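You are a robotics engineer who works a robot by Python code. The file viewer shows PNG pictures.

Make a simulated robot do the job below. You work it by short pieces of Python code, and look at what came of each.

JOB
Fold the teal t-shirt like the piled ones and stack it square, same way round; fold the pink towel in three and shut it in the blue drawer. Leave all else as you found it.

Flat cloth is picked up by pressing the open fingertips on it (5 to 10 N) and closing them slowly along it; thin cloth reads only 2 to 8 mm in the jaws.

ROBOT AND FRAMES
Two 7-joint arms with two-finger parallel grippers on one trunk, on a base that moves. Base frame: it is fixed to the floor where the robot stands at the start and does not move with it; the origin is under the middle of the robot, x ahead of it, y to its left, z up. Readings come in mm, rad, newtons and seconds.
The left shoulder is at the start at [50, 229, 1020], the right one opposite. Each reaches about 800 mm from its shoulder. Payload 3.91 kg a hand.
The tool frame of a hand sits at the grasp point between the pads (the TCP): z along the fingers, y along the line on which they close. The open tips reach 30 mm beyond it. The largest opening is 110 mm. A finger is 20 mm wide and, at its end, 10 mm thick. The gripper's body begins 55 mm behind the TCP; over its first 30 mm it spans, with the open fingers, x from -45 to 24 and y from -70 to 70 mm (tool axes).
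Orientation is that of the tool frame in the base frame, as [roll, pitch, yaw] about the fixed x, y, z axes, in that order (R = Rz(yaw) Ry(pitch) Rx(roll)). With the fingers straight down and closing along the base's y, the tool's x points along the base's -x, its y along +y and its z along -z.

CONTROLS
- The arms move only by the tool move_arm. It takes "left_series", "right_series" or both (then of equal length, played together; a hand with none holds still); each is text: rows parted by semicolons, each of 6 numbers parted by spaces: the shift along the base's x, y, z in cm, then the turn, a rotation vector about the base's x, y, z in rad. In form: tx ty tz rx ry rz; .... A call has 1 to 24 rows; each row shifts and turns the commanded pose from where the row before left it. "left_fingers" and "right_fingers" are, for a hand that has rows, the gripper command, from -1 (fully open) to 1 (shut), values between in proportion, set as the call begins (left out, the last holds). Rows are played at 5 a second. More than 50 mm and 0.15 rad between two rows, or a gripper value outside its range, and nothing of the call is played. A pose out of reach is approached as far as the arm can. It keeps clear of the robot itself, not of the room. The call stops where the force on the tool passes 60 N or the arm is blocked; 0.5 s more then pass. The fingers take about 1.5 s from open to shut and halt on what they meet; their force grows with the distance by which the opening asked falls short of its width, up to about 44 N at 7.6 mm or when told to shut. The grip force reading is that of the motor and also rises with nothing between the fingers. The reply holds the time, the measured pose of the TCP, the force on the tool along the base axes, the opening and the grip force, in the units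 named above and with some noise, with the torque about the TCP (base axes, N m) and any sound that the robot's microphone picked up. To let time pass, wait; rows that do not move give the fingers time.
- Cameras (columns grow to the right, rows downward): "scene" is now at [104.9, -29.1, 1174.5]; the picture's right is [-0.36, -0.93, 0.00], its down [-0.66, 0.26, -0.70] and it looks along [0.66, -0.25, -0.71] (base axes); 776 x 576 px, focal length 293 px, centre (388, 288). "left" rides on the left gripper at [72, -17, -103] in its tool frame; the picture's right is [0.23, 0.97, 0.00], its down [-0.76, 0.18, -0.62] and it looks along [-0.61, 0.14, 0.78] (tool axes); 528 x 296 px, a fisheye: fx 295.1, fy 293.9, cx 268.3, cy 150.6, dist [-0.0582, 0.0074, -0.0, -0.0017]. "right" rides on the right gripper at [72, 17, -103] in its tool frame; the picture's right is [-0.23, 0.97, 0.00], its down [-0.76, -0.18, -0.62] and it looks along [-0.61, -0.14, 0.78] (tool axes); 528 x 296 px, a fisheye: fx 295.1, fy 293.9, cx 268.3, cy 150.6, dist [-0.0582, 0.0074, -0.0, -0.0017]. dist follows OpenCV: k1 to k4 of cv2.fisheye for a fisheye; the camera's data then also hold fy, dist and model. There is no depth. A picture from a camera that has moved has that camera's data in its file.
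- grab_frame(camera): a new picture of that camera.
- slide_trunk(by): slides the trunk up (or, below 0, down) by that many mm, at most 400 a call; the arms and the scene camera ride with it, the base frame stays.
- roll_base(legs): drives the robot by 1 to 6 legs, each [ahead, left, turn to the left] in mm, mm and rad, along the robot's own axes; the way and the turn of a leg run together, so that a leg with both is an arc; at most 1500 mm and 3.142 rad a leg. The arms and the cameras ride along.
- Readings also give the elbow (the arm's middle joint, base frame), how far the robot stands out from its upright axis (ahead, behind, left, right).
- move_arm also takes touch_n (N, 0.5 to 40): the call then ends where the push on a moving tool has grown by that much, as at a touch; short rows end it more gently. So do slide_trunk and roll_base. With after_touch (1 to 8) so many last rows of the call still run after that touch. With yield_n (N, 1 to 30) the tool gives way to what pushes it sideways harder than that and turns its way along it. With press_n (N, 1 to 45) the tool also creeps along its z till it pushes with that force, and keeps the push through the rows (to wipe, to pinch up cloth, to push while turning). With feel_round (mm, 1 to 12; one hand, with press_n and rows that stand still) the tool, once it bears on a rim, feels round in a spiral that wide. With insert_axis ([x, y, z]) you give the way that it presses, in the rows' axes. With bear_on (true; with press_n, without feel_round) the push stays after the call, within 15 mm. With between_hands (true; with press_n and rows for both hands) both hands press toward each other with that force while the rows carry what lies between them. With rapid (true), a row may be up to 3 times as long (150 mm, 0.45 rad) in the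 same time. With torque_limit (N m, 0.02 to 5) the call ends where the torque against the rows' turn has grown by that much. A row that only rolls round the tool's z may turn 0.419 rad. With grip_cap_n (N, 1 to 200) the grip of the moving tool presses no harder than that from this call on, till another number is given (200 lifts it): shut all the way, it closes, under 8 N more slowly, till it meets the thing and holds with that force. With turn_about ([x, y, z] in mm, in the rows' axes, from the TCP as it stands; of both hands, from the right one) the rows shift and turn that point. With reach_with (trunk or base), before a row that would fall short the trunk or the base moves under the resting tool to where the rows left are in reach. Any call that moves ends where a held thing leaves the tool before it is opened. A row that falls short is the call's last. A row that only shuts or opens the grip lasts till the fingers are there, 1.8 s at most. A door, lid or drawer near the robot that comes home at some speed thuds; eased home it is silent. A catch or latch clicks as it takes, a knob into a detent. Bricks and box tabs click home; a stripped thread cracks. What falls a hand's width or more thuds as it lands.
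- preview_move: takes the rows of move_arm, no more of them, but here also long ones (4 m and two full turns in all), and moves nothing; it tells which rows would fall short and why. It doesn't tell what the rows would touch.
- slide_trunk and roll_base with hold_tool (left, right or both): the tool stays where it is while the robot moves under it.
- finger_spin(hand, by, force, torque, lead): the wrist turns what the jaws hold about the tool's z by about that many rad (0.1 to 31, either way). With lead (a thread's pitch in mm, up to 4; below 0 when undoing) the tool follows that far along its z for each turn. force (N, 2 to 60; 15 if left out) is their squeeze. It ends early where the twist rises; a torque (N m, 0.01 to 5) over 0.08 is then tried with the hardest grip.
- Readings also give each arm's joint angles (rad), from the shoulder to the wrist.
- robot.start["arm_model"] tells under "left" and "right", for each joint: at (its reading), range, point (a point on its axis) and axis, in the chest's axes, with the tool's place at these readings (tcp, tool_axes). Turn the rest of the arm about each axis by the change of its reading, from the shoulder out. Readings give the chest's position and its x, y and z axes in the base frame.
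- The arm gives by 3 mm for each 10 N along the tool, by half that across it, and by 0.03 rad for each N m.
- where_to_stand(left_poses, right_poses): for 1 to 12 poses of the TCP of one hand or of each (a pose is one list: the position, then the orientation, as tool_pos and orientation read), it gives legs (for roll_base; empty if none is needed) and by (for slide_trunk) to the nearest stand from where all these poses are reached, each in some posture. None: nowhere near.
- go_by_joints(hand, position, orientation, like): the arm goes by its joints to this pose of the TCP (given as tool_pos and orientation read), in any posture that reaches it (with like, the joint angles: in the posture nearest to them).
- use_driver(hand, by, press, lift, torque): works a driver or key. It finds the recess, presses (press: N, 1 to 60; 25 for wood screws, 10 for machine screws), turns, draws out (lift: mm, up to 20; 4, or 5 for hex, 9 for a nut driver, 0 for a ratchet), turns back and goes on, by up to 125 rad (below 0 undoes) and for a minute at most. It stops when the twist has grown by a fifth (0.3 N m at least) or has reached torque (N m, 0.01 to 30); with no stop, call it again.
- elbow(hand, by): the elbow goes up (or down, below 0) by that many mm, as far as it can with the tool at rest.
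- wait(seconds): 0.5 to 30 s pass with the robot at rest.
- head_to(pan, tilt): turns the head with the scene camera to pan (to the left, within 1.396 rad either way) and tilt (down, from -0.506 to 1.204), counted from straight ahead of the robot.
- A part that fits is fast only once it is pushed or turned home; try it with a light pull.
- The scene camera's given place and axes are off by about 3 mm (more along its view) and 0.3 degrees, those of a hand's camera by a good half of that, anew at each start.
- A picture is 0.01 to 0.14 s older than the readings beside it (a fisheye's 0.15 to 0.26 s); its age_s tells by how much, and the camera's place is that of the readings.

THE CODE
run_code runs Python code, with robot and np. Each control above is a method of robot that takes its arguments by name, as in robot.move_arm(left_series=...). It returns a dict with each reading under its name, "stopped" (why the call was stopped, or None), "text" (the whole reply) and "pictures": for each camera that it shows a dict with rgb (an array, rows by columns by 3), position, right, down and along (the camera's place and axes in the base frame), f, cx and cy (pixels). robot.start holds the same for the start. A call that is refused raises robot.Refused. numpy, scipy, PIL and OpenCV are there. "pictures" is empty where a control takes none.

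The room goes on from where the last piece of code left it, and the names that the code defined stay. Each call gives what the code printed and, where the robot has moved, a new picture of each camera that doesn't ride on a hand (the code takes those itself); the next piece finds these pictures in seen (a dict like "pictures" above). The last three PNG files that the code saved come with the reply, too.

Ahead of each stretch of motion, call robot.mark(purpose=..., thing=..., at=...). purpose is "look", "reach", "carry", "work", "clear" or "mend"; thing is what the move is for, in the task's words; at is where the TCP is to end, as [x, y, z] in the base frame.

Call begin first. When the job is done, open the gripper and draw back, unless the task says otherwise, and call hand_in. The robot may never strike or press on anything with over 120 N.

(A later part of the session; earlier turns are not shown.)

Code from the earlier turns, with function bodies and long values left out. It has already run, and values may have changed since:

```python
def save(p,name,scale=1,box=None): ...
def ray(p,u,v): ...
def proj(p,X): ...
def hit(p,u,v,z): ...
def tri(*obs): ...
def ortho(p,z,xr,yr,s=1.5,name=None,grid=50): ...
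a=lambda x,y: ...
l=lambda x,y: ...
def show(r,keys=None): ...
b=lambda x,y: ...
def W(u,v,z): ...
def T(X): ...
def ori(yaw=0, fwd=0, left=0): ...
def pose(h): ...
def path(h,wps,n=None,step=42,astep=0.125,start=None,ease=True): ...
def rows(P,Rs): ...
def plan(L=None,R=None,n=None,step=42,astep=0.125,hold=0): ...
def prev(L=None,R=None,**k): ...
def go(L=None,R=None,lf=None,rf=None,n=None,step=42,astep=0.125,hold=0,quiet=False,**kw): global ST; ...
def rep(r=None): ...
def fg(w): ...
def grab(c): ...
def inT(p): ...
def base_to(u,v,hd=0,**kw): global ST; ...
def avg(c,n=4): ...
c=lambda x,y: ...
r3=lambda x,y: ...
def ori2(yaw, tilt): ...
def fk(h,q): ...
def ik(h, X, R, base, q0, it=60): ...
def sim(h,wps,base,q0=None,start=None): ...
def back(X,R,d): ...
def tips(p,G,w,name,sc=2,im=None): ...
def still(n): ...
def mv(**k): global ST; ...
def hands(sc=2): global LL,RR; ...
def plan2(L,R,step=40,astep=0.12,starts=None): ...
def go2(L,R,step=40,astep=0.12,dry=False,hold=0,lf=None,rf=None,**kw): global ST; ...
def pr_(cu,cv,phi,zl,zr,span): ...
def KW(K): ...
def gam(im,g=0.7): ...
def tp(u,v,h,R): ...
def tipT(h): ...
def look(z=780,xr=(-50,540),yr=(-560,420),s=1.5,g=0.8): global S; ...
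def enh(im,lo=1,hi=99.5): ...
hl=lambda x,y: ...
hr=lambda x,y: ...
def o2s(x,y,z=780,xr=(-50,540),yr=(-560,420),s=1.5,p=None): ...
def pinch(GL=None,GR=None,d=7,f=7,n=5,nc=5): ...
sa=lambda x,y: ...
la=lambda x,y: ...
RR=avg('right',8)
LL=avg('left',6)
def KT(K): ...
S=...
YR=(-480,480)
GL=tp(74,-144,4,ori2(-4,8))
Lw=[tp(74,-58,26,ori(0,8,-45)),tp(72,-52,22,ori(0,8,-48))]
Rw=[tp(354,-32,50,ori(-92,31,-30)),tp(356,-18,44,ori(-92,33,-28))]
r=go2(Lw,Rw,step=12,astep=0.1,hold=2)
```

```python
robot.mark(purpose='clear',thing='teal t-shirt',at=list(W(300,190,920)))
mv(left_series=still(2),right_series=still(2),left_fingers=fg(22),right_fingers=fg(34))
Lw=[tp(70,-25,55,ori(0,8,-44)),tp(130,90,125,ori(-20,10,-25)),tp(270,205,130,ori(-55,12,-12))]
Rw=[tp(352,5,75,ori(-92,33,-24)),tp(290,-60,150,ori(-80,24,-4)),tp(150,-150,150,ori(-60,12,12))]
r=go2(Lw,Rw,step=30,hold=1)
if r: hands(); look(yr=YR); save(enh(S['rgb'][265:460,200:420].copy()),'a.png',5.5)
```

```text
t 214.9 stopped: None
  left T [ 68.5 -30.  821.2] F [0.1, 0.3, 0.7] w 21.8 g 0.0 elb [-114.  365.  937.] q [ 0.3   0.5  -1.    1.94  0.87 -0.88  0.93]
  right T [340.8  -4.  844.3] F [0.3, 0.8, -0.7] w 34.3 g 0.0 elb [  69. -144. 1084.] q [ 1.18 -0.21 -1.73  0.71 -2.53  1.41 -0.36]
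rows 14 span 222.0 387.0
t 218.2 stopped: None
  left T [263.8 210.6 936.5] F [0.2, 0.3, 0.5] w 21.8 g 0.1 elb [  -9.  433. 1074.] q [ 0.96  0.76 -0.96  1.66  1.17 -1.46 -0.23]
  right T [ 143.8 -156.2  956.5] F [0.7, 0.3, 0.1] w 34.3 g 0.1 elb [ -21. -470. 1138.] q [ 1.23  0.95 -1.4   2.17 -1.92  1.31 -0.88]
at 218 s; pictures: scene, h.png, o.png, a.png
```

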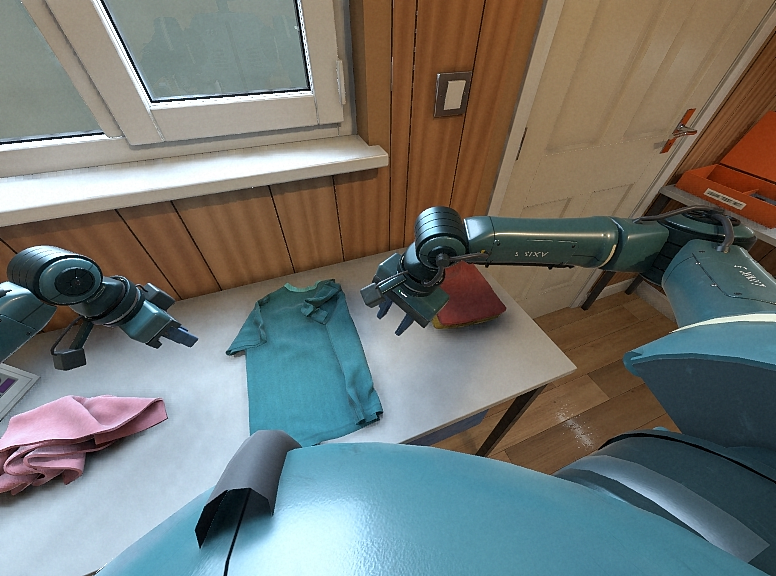

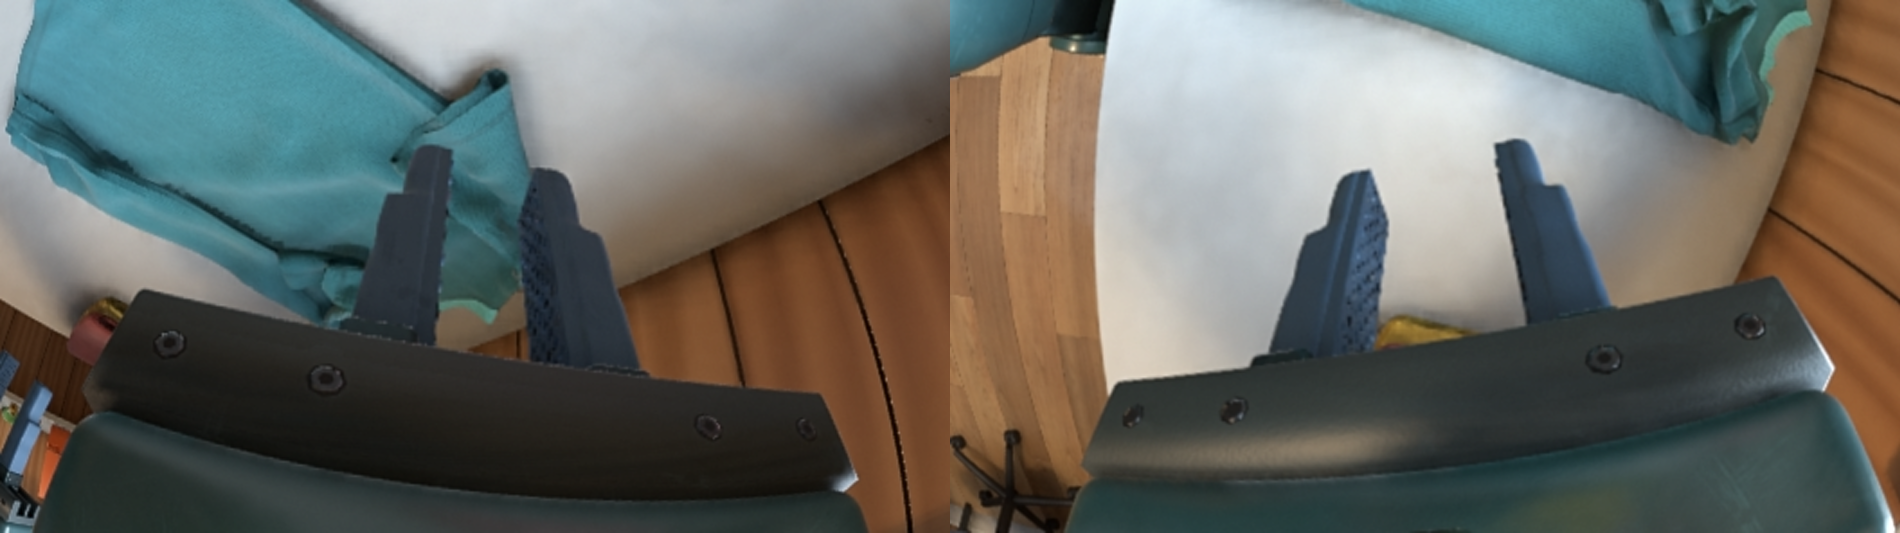

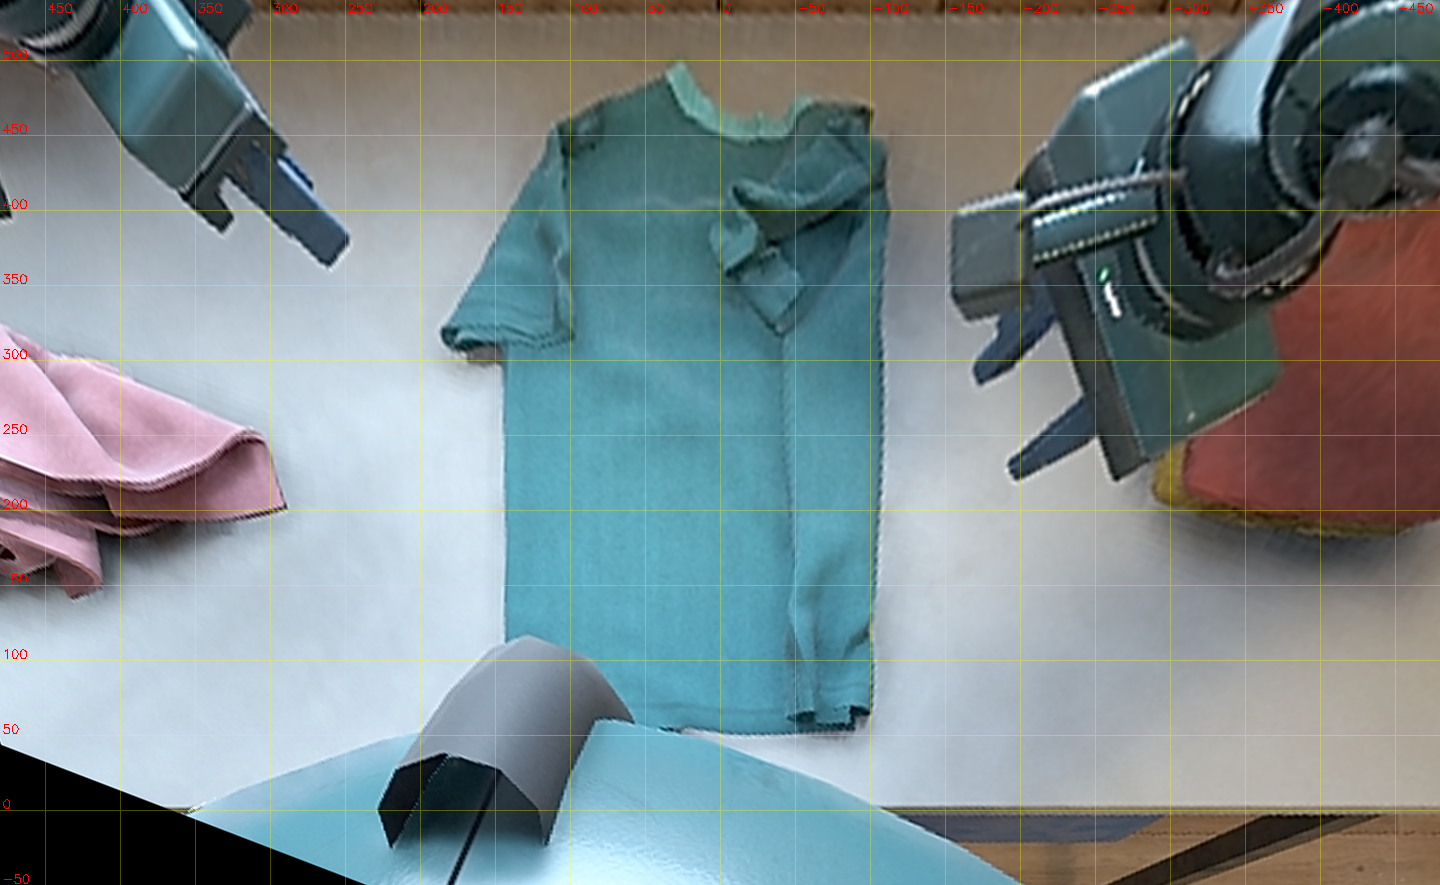

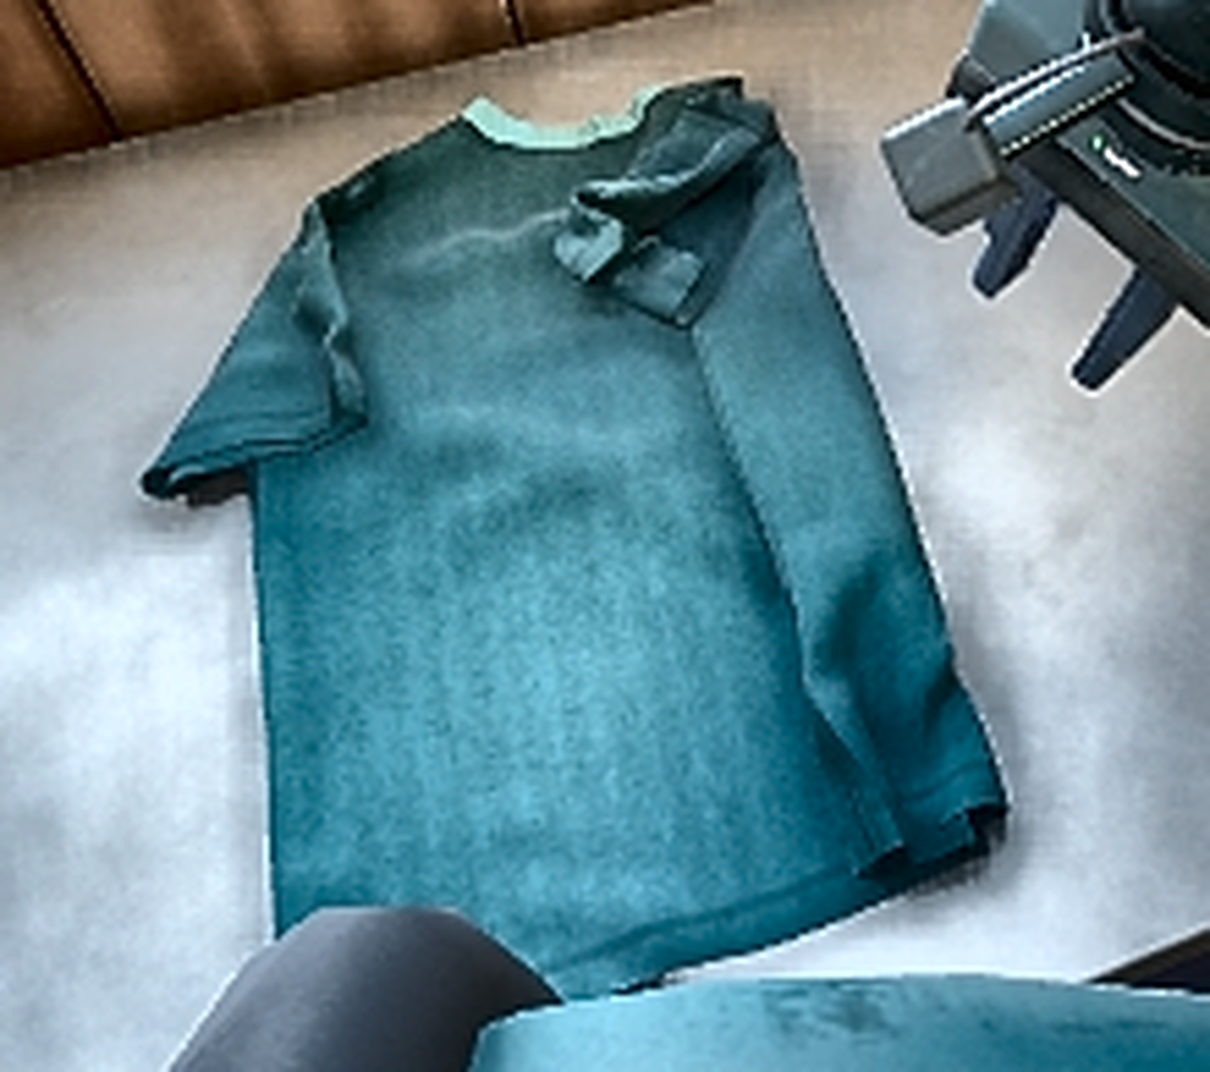

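```python
robot.mark(purpose='reach',thing='teal t-shirt',at=list(W(85,143,810)))
GR=tp(86,133,4,ori2(-90,20))
Lw=[tp(265,270,140,ori(-35,12,-14)),tp(262,320,150,ori(-15,14,-16))]; Rw=[tp(100,20,120,ori(-78,5,-2)),(back(*GR,38),GR[1])]
r=go2(Lw,Rw,step=34,hold=1,lf=fg(30),rf=fg(32))
if r: hands(); tips(RR,GR,32,'r.png',2.5)
```

```text
rows 12 span 265.0 386.0
right hand would fall short: row 11 (row 11: joint 2 at its end (1 is at the shoulder); short by 12.0 mm and 0.035 rad; no clear posture reaches the last pose from here; it does with the base 71.0 mm ahead and 71.0 to the left; it does with the tool turned by [0.209, 0.157, -0.07] rad about the base axes; with reach_with the robot looks for a place from which the rows are in reach)
at 218 s; pictures: scene
```

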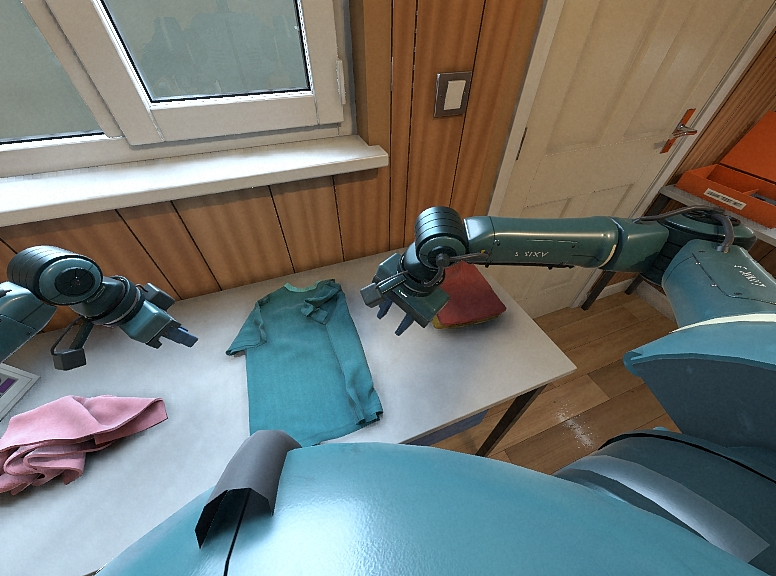

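```python
B=(-252,70,0,1200)
sim('right',[tp(100,40,120,ori(-78,5,-2)),GR,tp(86,100,48,ori2(-90,-20)),tp(86,30,42,ori2(-90,-68))],B)
sim('left',[tp(328,128,4,ori2(-5,15)),tp(350,50,80,ori(25,28,-12)),tp(373,-60,38,ori(50,40,-22))],B);
```

```text
right [ 97.  41. 928.] err (0, 0) q [ 1.22  0.37 -1.51  2.01 -1.98  1.69 -0.17] elb [  77. -253. 1099.] wr [  81.   48. 1117.]
right [ 86. 143. 810.] err (0, 0) q [ 1.06 -0.17 -1.71  1.29 -2.06  1.75 -0.03] elb [  59.  -86. 1049.] wr [ 86. 208. 989.]
right [ 86.  90. 854.] err (0, 0) q [ 0.97  0.44 -1.49  1.93 -2.1   1.24 -0.11] elb [  38. -272. 1038.] wr [  86.   25. 1033.]
right [ 86.   3. 832.] err (0.3, 0.0) q [ 0.46  0.87 -1.17  1.79 -0.98  0.63 -1.6 ] elb [ -99. -384. 1012.] wr [  86. -173.  903.]
left [321. 129. 811.] err (0.1, 0.0) q [ 0.91  0.16 -1.09  1.09  0.67 -1.34  0.71] elb [  47.  332. 1018.] wr [272. 133. 995.]
left [336.  56. 884.] err (0, 0) q [ 0.87  0.08 -0.94  1.25  0.49 -1.27  1.3 ] elb [  42.  309. 1008.] wr [ 248.   94. 1048.]
left [355. -50. 837.] err (0, 0) q [ 0.78 -0.21 -0.87  0.87  0.18 -0.79  1.78] elb [ 17. 221. 995.] wr [236.  16. 970.]
at 218 s; pictures: none, as the robot has not moved
```

```python
base_to(-255,72)
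Lw=[tp(268,300,135,ori(-35,12,-14)),tp(268,330,140,ori(-15,14,-16))]; Rw=[tp(105,50,110,ori(-78,5,-2)),(back(*GR,38),GR[1])]
r=go2(Lw,Rw,step=34,hold=1,lf=fg(30),rf=fg(32))
if r: hands(); tips(RR,GR,32,'r.png',2.5)
```

```text
base [-255.9   76.5    0. ] -0.006 [570.0, 300.0, 500.0, 530.0]
t 219.8 stopped: None
  left T [265.3 284.5 936.3] F [0.1, 0.5, 0.4] w 21.8 g 0.1 elb [  -7.  508. 1074.] q [ 0.95  0.76 -0.96  1.66  1.17 -1.46 -0.23]
  right T [145.  -82.2 956.6] F [0.7, 0.4, 0.2] w 34.3 g 0.0 elb [ -21. -395. 1138.] q [ 1.23  0.95 -1.4   2.17 -1.92  1.31 -0.88]
rows 10 span 272.0 386.0
t 222.6 stopped: None
  left T [261.8 338.1 945.7] F [-0.1, 0.4, 0.2] w 29.7 g 0.1 elb [ -42.  536. 1073.] q [ 0.84  0.89 -0.8   1.68  1.25 -1.41  0.31]
  right T [ 85.9 155.8 846.2] F [-0.4, -0.7, -0.4] w 31.4 g 0.1 elb [  68.  -75. 1078.] q [ 1.16 -0.19 -1.72  1.32 -1.95  1.77  0.  ]
at 223 s; pictures: scene, h.png, r.png
```

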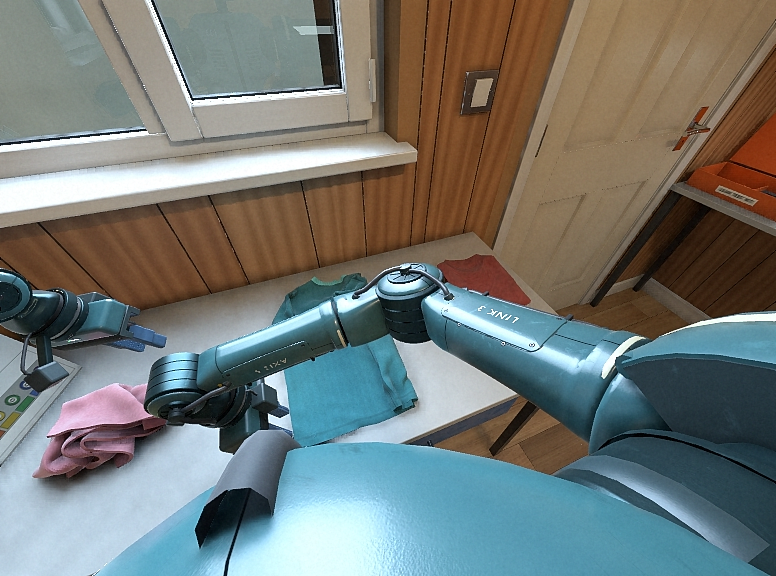

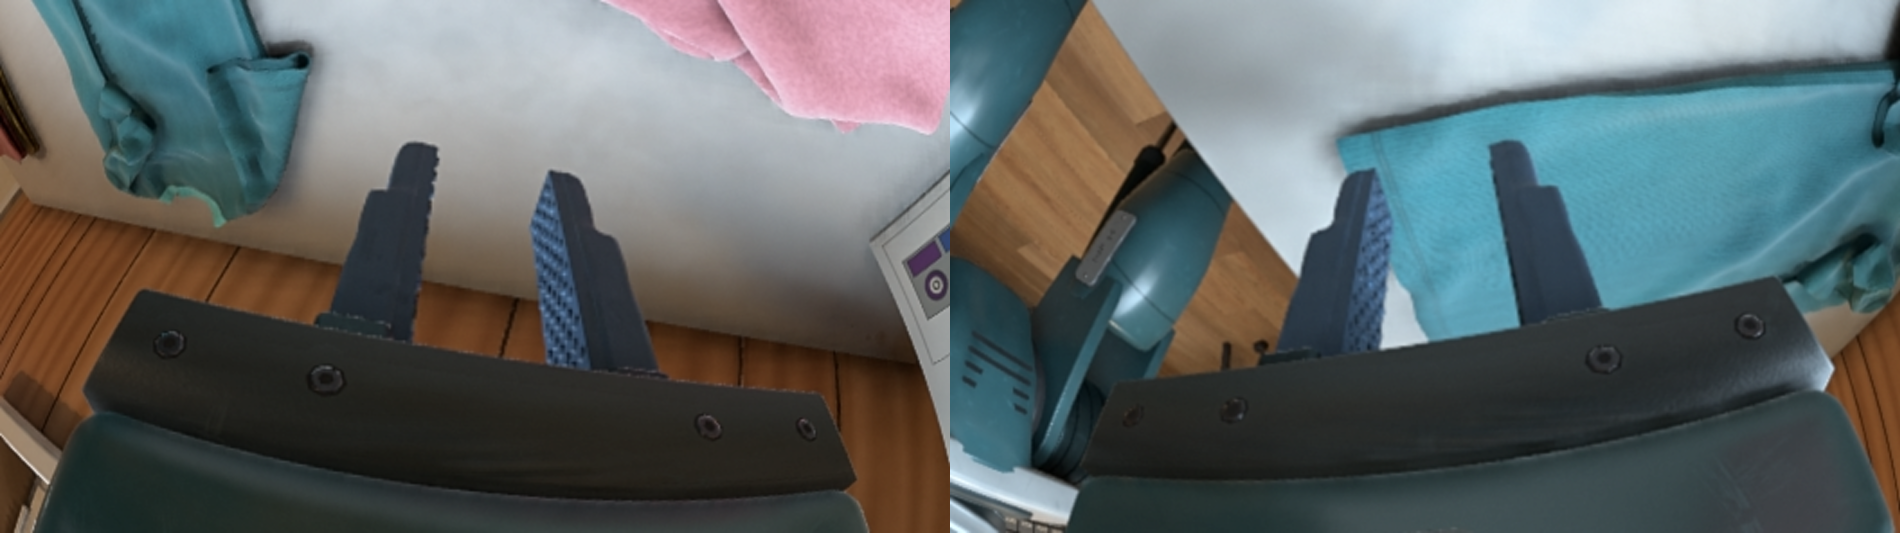

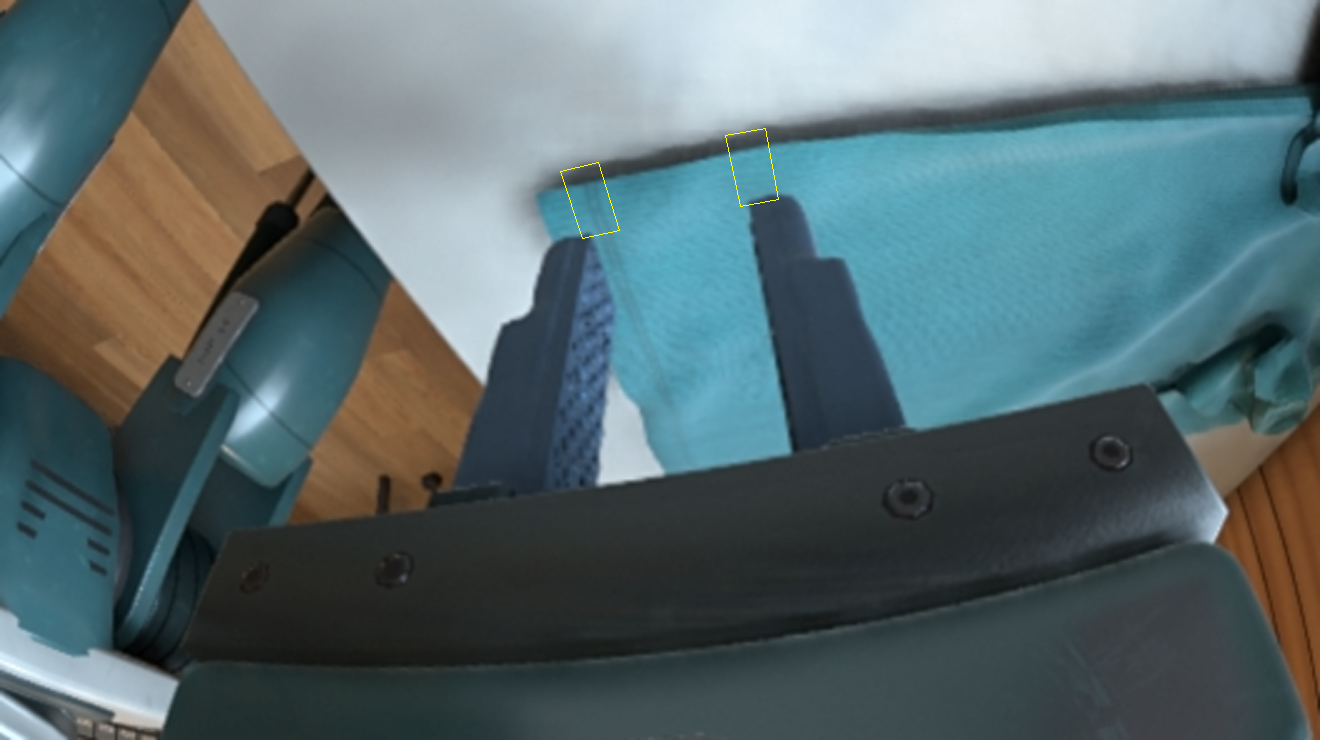

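```python
print(tipT('left').round(), tipT('right').round())
GR=tp(84,127,5,ori2(-90,20))
go(None,[(back(*GR,22),GR[1])],step=24,quiet=True); pinch(None,GR,d=6)
hands()
```

```text
[269. 330. 140.] [ 86. 146.  40.]
t 225.3 stopped: None
  left T [261.6 337.8 945.8] F [0.0, 0.4, 0.3] w 29.7 g 0.1 elb [ -42.  536. 1073.] q [ 0.84  0.88 -0.8   1.68  1.25 -1.41  0.31]
  right T [ 84.5 137.1 811.2] F [-1.2, 0.5, 7.7] w 31.4 g 0.4 elb [  65.  -89. 1063.] q [ 1.11 -0.14 -1.77  1.33 -1.99  1.7  -0.01]
t 231.3 stopped: None
  left T [261.6 337.7 946.1] F [0.1, 0.4, 0.3] w 29.7 g 0.0 elb [ -42.  536. 1073.] q [ 0.84  0.88 -0.8   1.68  1.25 -1.41  0.31]
  right T [ 84.6 136.7 811.3] F [-0.4, -0.4, 7.3] w 3.6 g 9.7 elb [  65.  -90. 1063.] q [ 1.11 -0.14 -1.77  1.33 -1.99  1.7  -0.01]
at 231 s; pictures: scene, h.png
```

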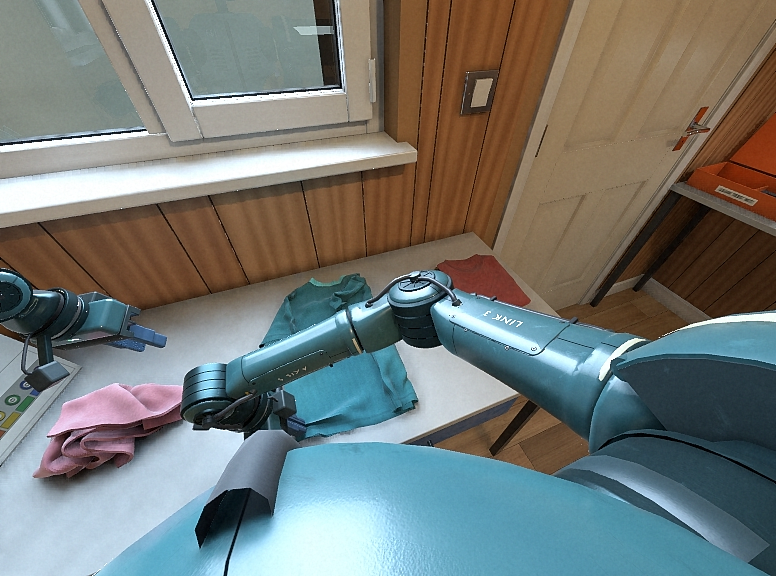

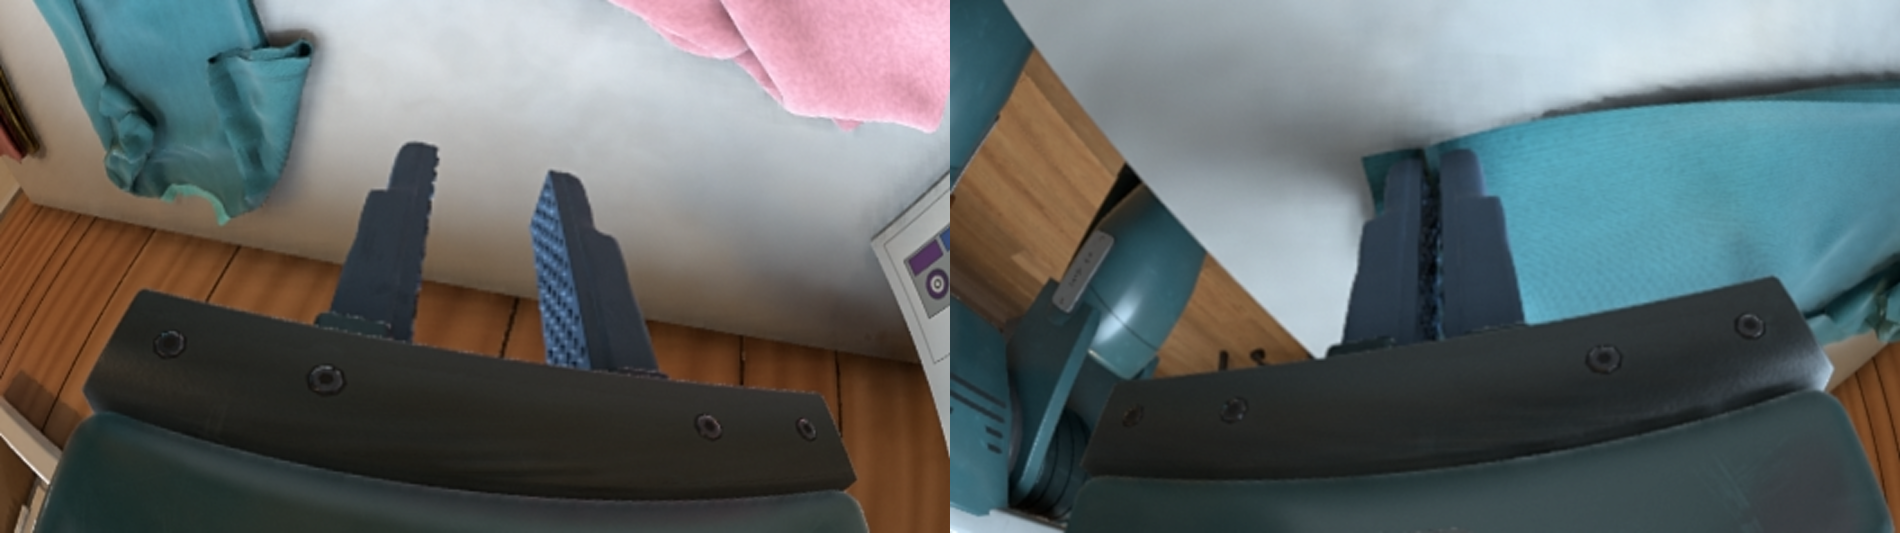

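```python
robot.mark(purpose='work',thing='teal t-shirt',at=list(W(94,95,850)))
GL=tp(326,128,8,ori2(-5,15))
Rw=[tp(90,123,24,ori2(-90,0)),tp(94,106,44,ori2(-90,-26))]
Lw=[tp(295,255,125,ori(-10,14,-8)),tp(316,135,62,ori2(-5,15))]
r=go2(Lw,Rw,step=30,astep=0.1,hold=1)
if r:
    hands(); tips(LL,GL,30,'l.png',2.5); look(yr=YR)
```

```text
rows 10 span 220.0 300.0
t 233.8 stopped: None
  left T [309.2 135.7 868.8] F [0.2, 0.2, 0.5] w 29.7 g 0.1 elb [  55.  360. 1040.] q [ 0.99  0.24 -1.12  1.26  0.76 -1.47  0.78]
  right T [ 94.1  91.8 845.7] F [0.9, 0.3, 0.3] w 3.3 g 8.6 elb [  32. -283. 1049.] q [ 1.    0.5  -1.55  1.9  -2.05  1.05 -0.18]
at 234 s; pictures: scene, h.png, l.png, o.png
```

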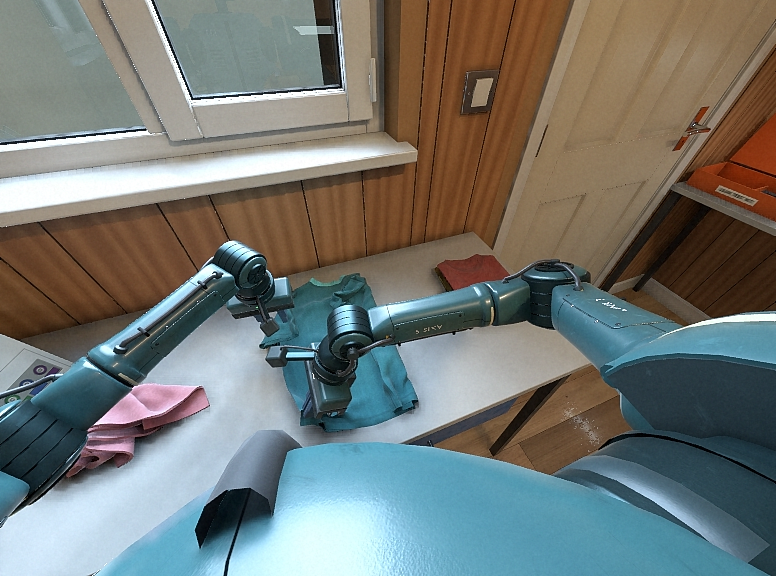

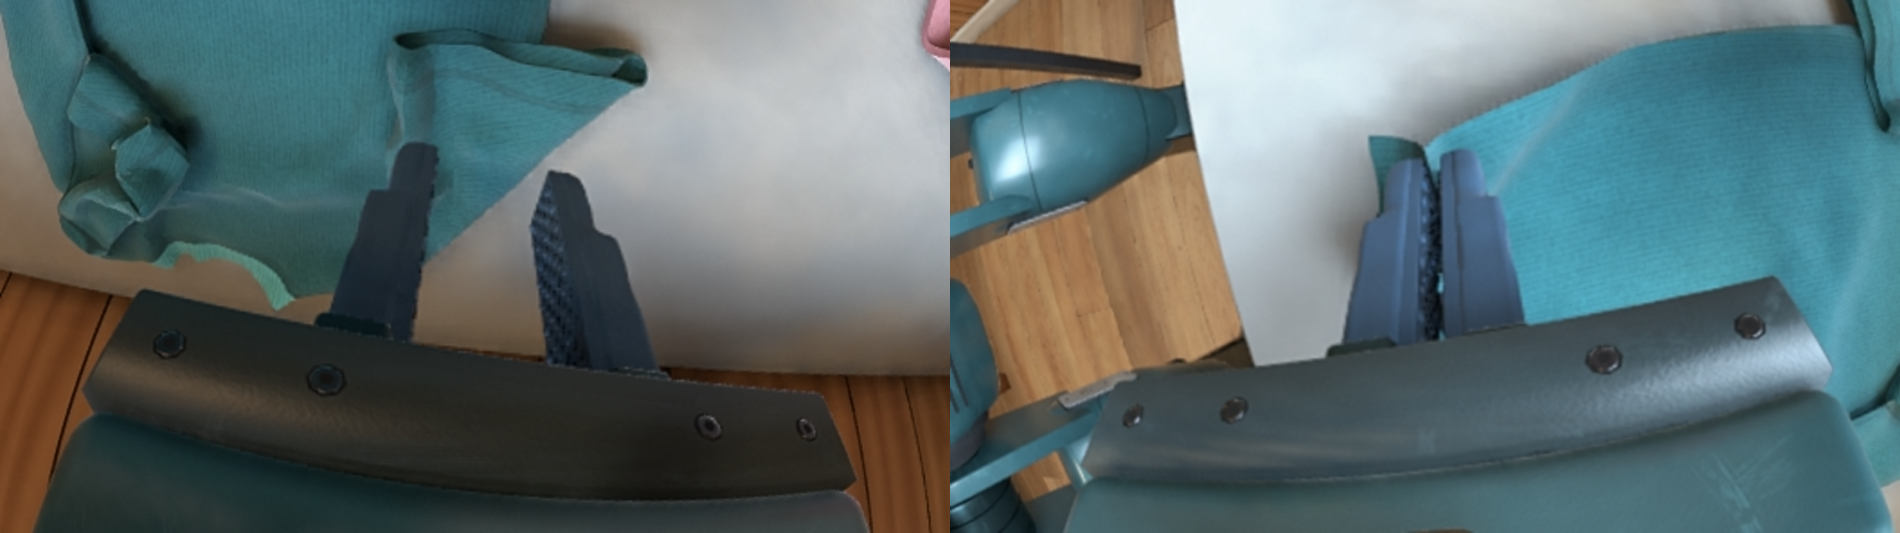

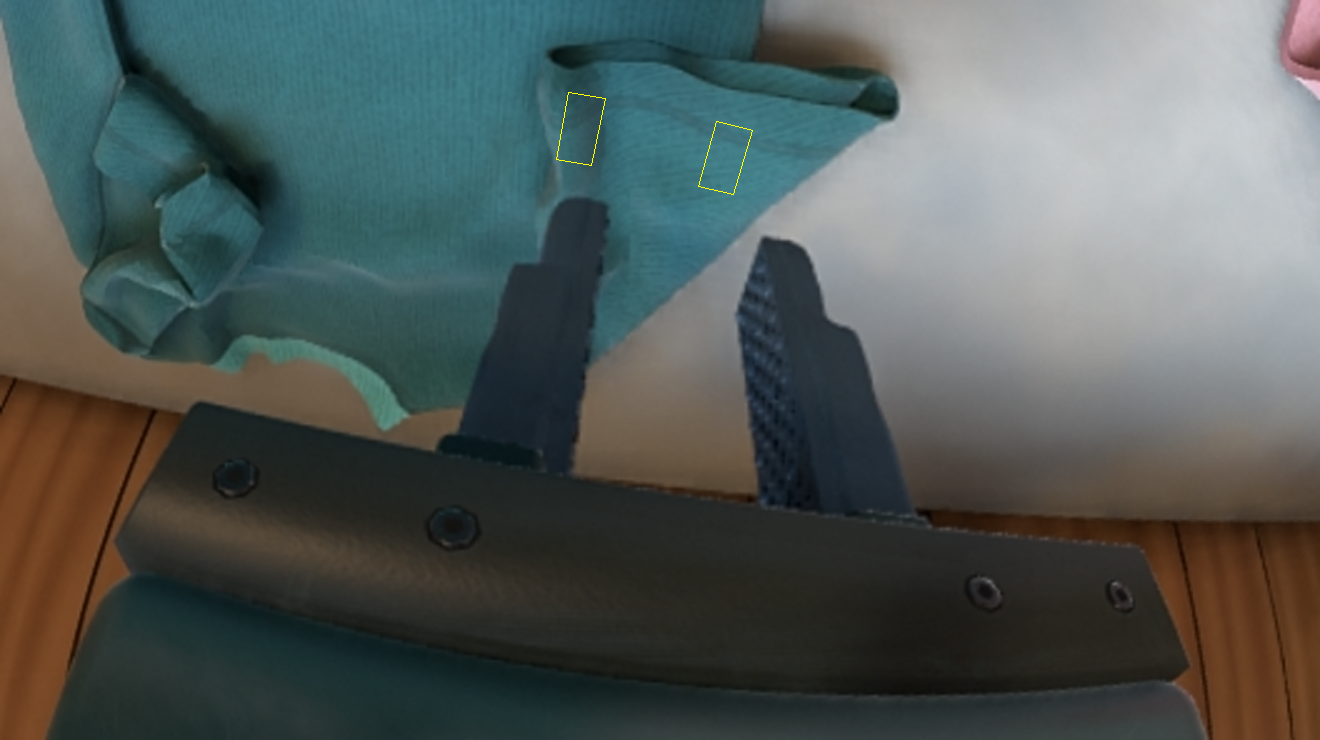

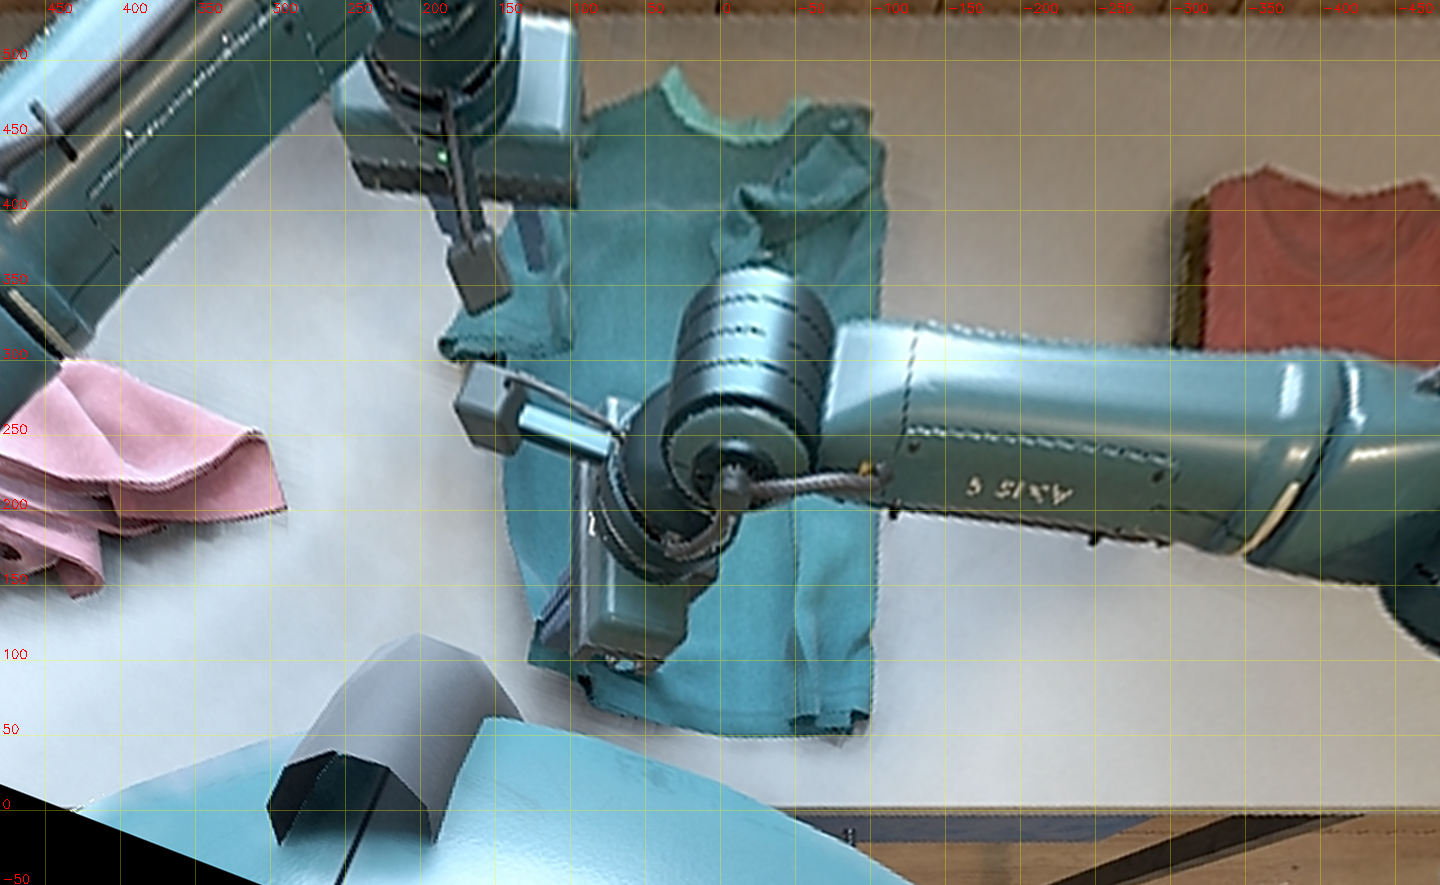

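```python
GL=tp(319,124,9,ori2(-5,15))
go([(back(*GL,26),GL[1])],None,step=24,quiet=True); pinch(GL,None,d=7,f=6)
robot.mark(purpose='work',thing='teal t-shirt',at=list(W(355,-45,838)))
Lw=[tp(326,118,45,ori(3,18,-3)),tp(345,70,85,ori(20,25,-9))]
Rw=[tp(94,98,50,ori2(-90,-32)),tp(94,76,56,ori2(-90,-44))]
r=go2(Lw,Rw,step=18,astep=0.1,hold=1)
if r: hands(); look(yr=YR)
```

```text
t 236.9 stopped: None
  left T [312.4 124.9 813.5] F [-0.7, 0.8, 4.3] w 29.7 g 0.1 elb [  48.  337. 1024.] q [ 0.94  0.16 -1.14  1.1   0.71 -1.33  0.75]
  right T [ 94.   92.1 845.9] F [0.8, 0.4, 0.2] w 3.3 g 8.8 elb [  32. -283. 1049.] q [ 1.    0.49 -1.55  1.9  -2.05  1.05 -0.18]
t 239.1 stopped: None
  left T [312.8 123.5 813.2] F [0.0, -0.2, 5.4] w 3.0 g 44.2 elb [  48.  336. 1023.] q [ 0.94  0.16 -1.14  1.1   0.7  -1.33  0.75]
  right T [ 93.9  92.  845.9] F [0.9, 0.4, 0.3] w 3.3 g 8.8 elb [  32. -283. 1049.] q [ 1.    0.49 -1.55  1.9  -2.05  1.05 -0.18]
rows 7 span 224.0 242.0
t 240.9 stopped: None
  left T [333.   75.9 887.8] F [0.0, 0.4, 0.3] w 3.0 g 43.3 elb [  50.  322. 1023.] q [ 0.93  0.11 -0.99  1.23  0.57 -1.34  1.22]
  right T [ 94.2  56.2 855.8] F [1.4, 0.6, 0.5] w 3.3 g 8.4 elb [ -18. -348. 1049.] q [ 0.88  0.74 -1.47  1.96 -1.83  0.72 -0.51]
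at 241 s; pictures: scene, h.png, o.png
```

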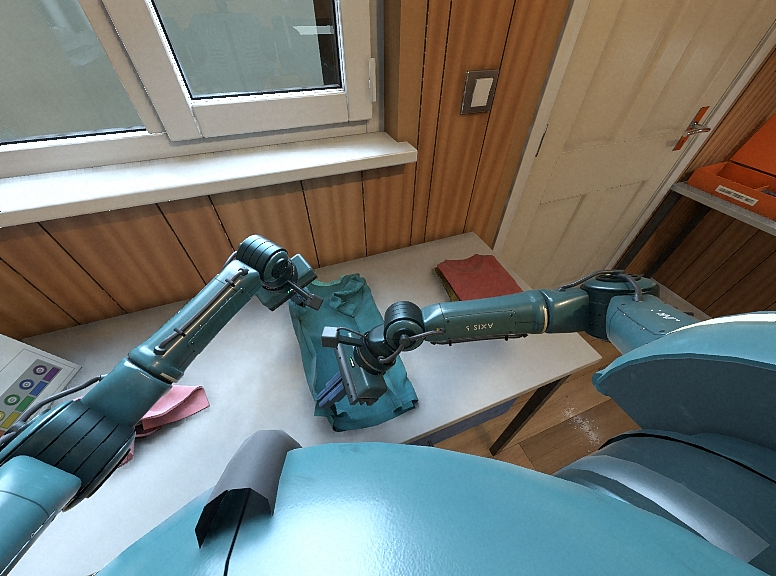

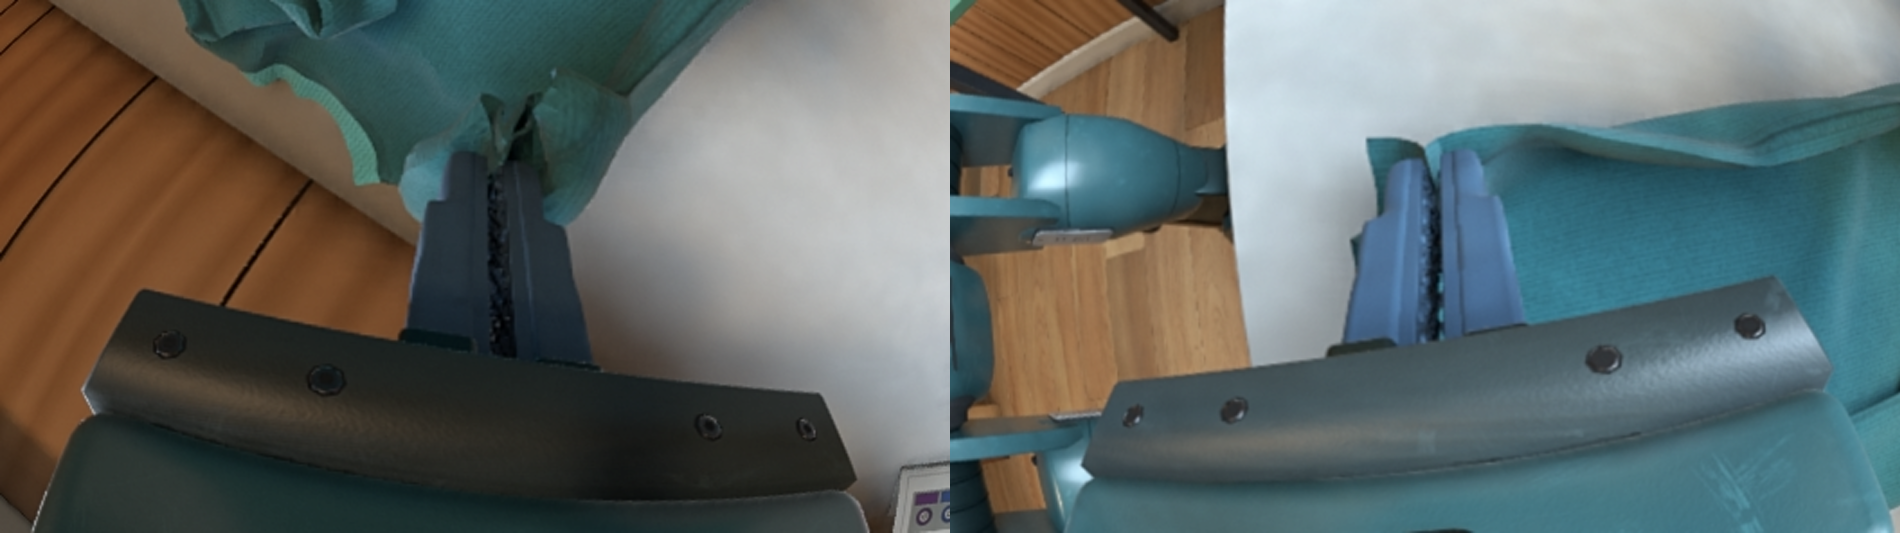

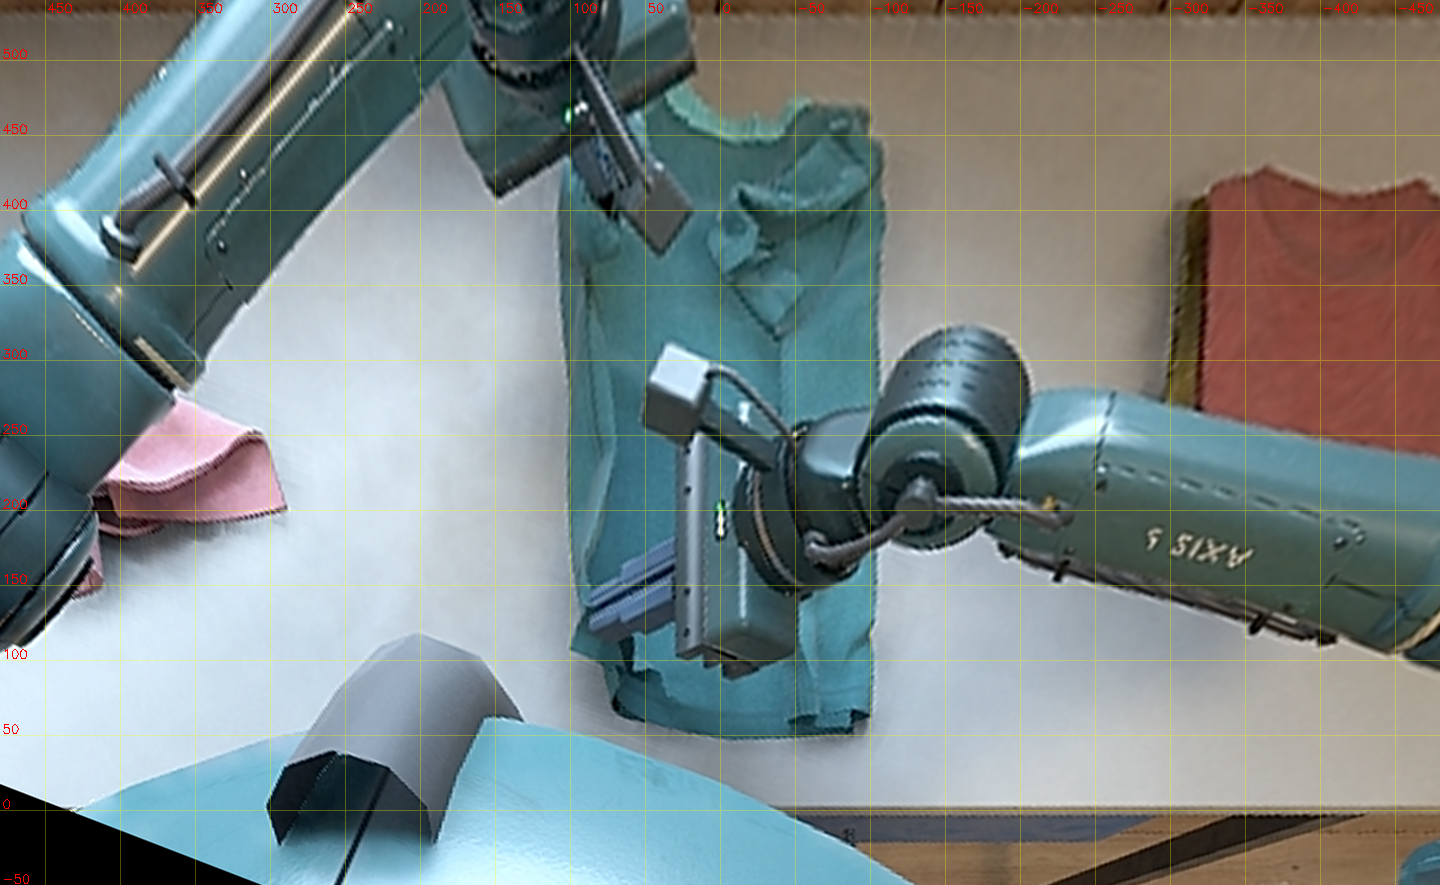

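```python
Lw=[tp(357,30,78,ori(32,31,-14)),tp(368,-15,52,ori(44,36,-18))]
Rw=[tp(94,58,50,ori2(-90,-56)),tp(94,42,42,ori2(-90,-67))]
r=go2(Lw,Rw,step=16,astep=0.1,hold=2)
if r: hands(); look(yr=YR)
```

```text
rows 8 span 242.0 259.0
t 242.7 stopped: None
  left T [350.6  -7.1 852.4] F [-0.5, 0.5, 0.6] w 2.6 g 44.2 elb [  27.  260. 1000.] q [ 0.82 -0.09 -0.94  1.01  0.32 -0.96  1.66]
  right T [ 94.   15.  831.8] F [2.6, 1.0, 0.6] w 3.3 g 8.4 elb [ -93. -371. 1009.] q [ 0.5   0.83 -1.18  1.75 -1.01  0.64 -1.56]
at 243 s; pictures: scene, h.png, o.png
```

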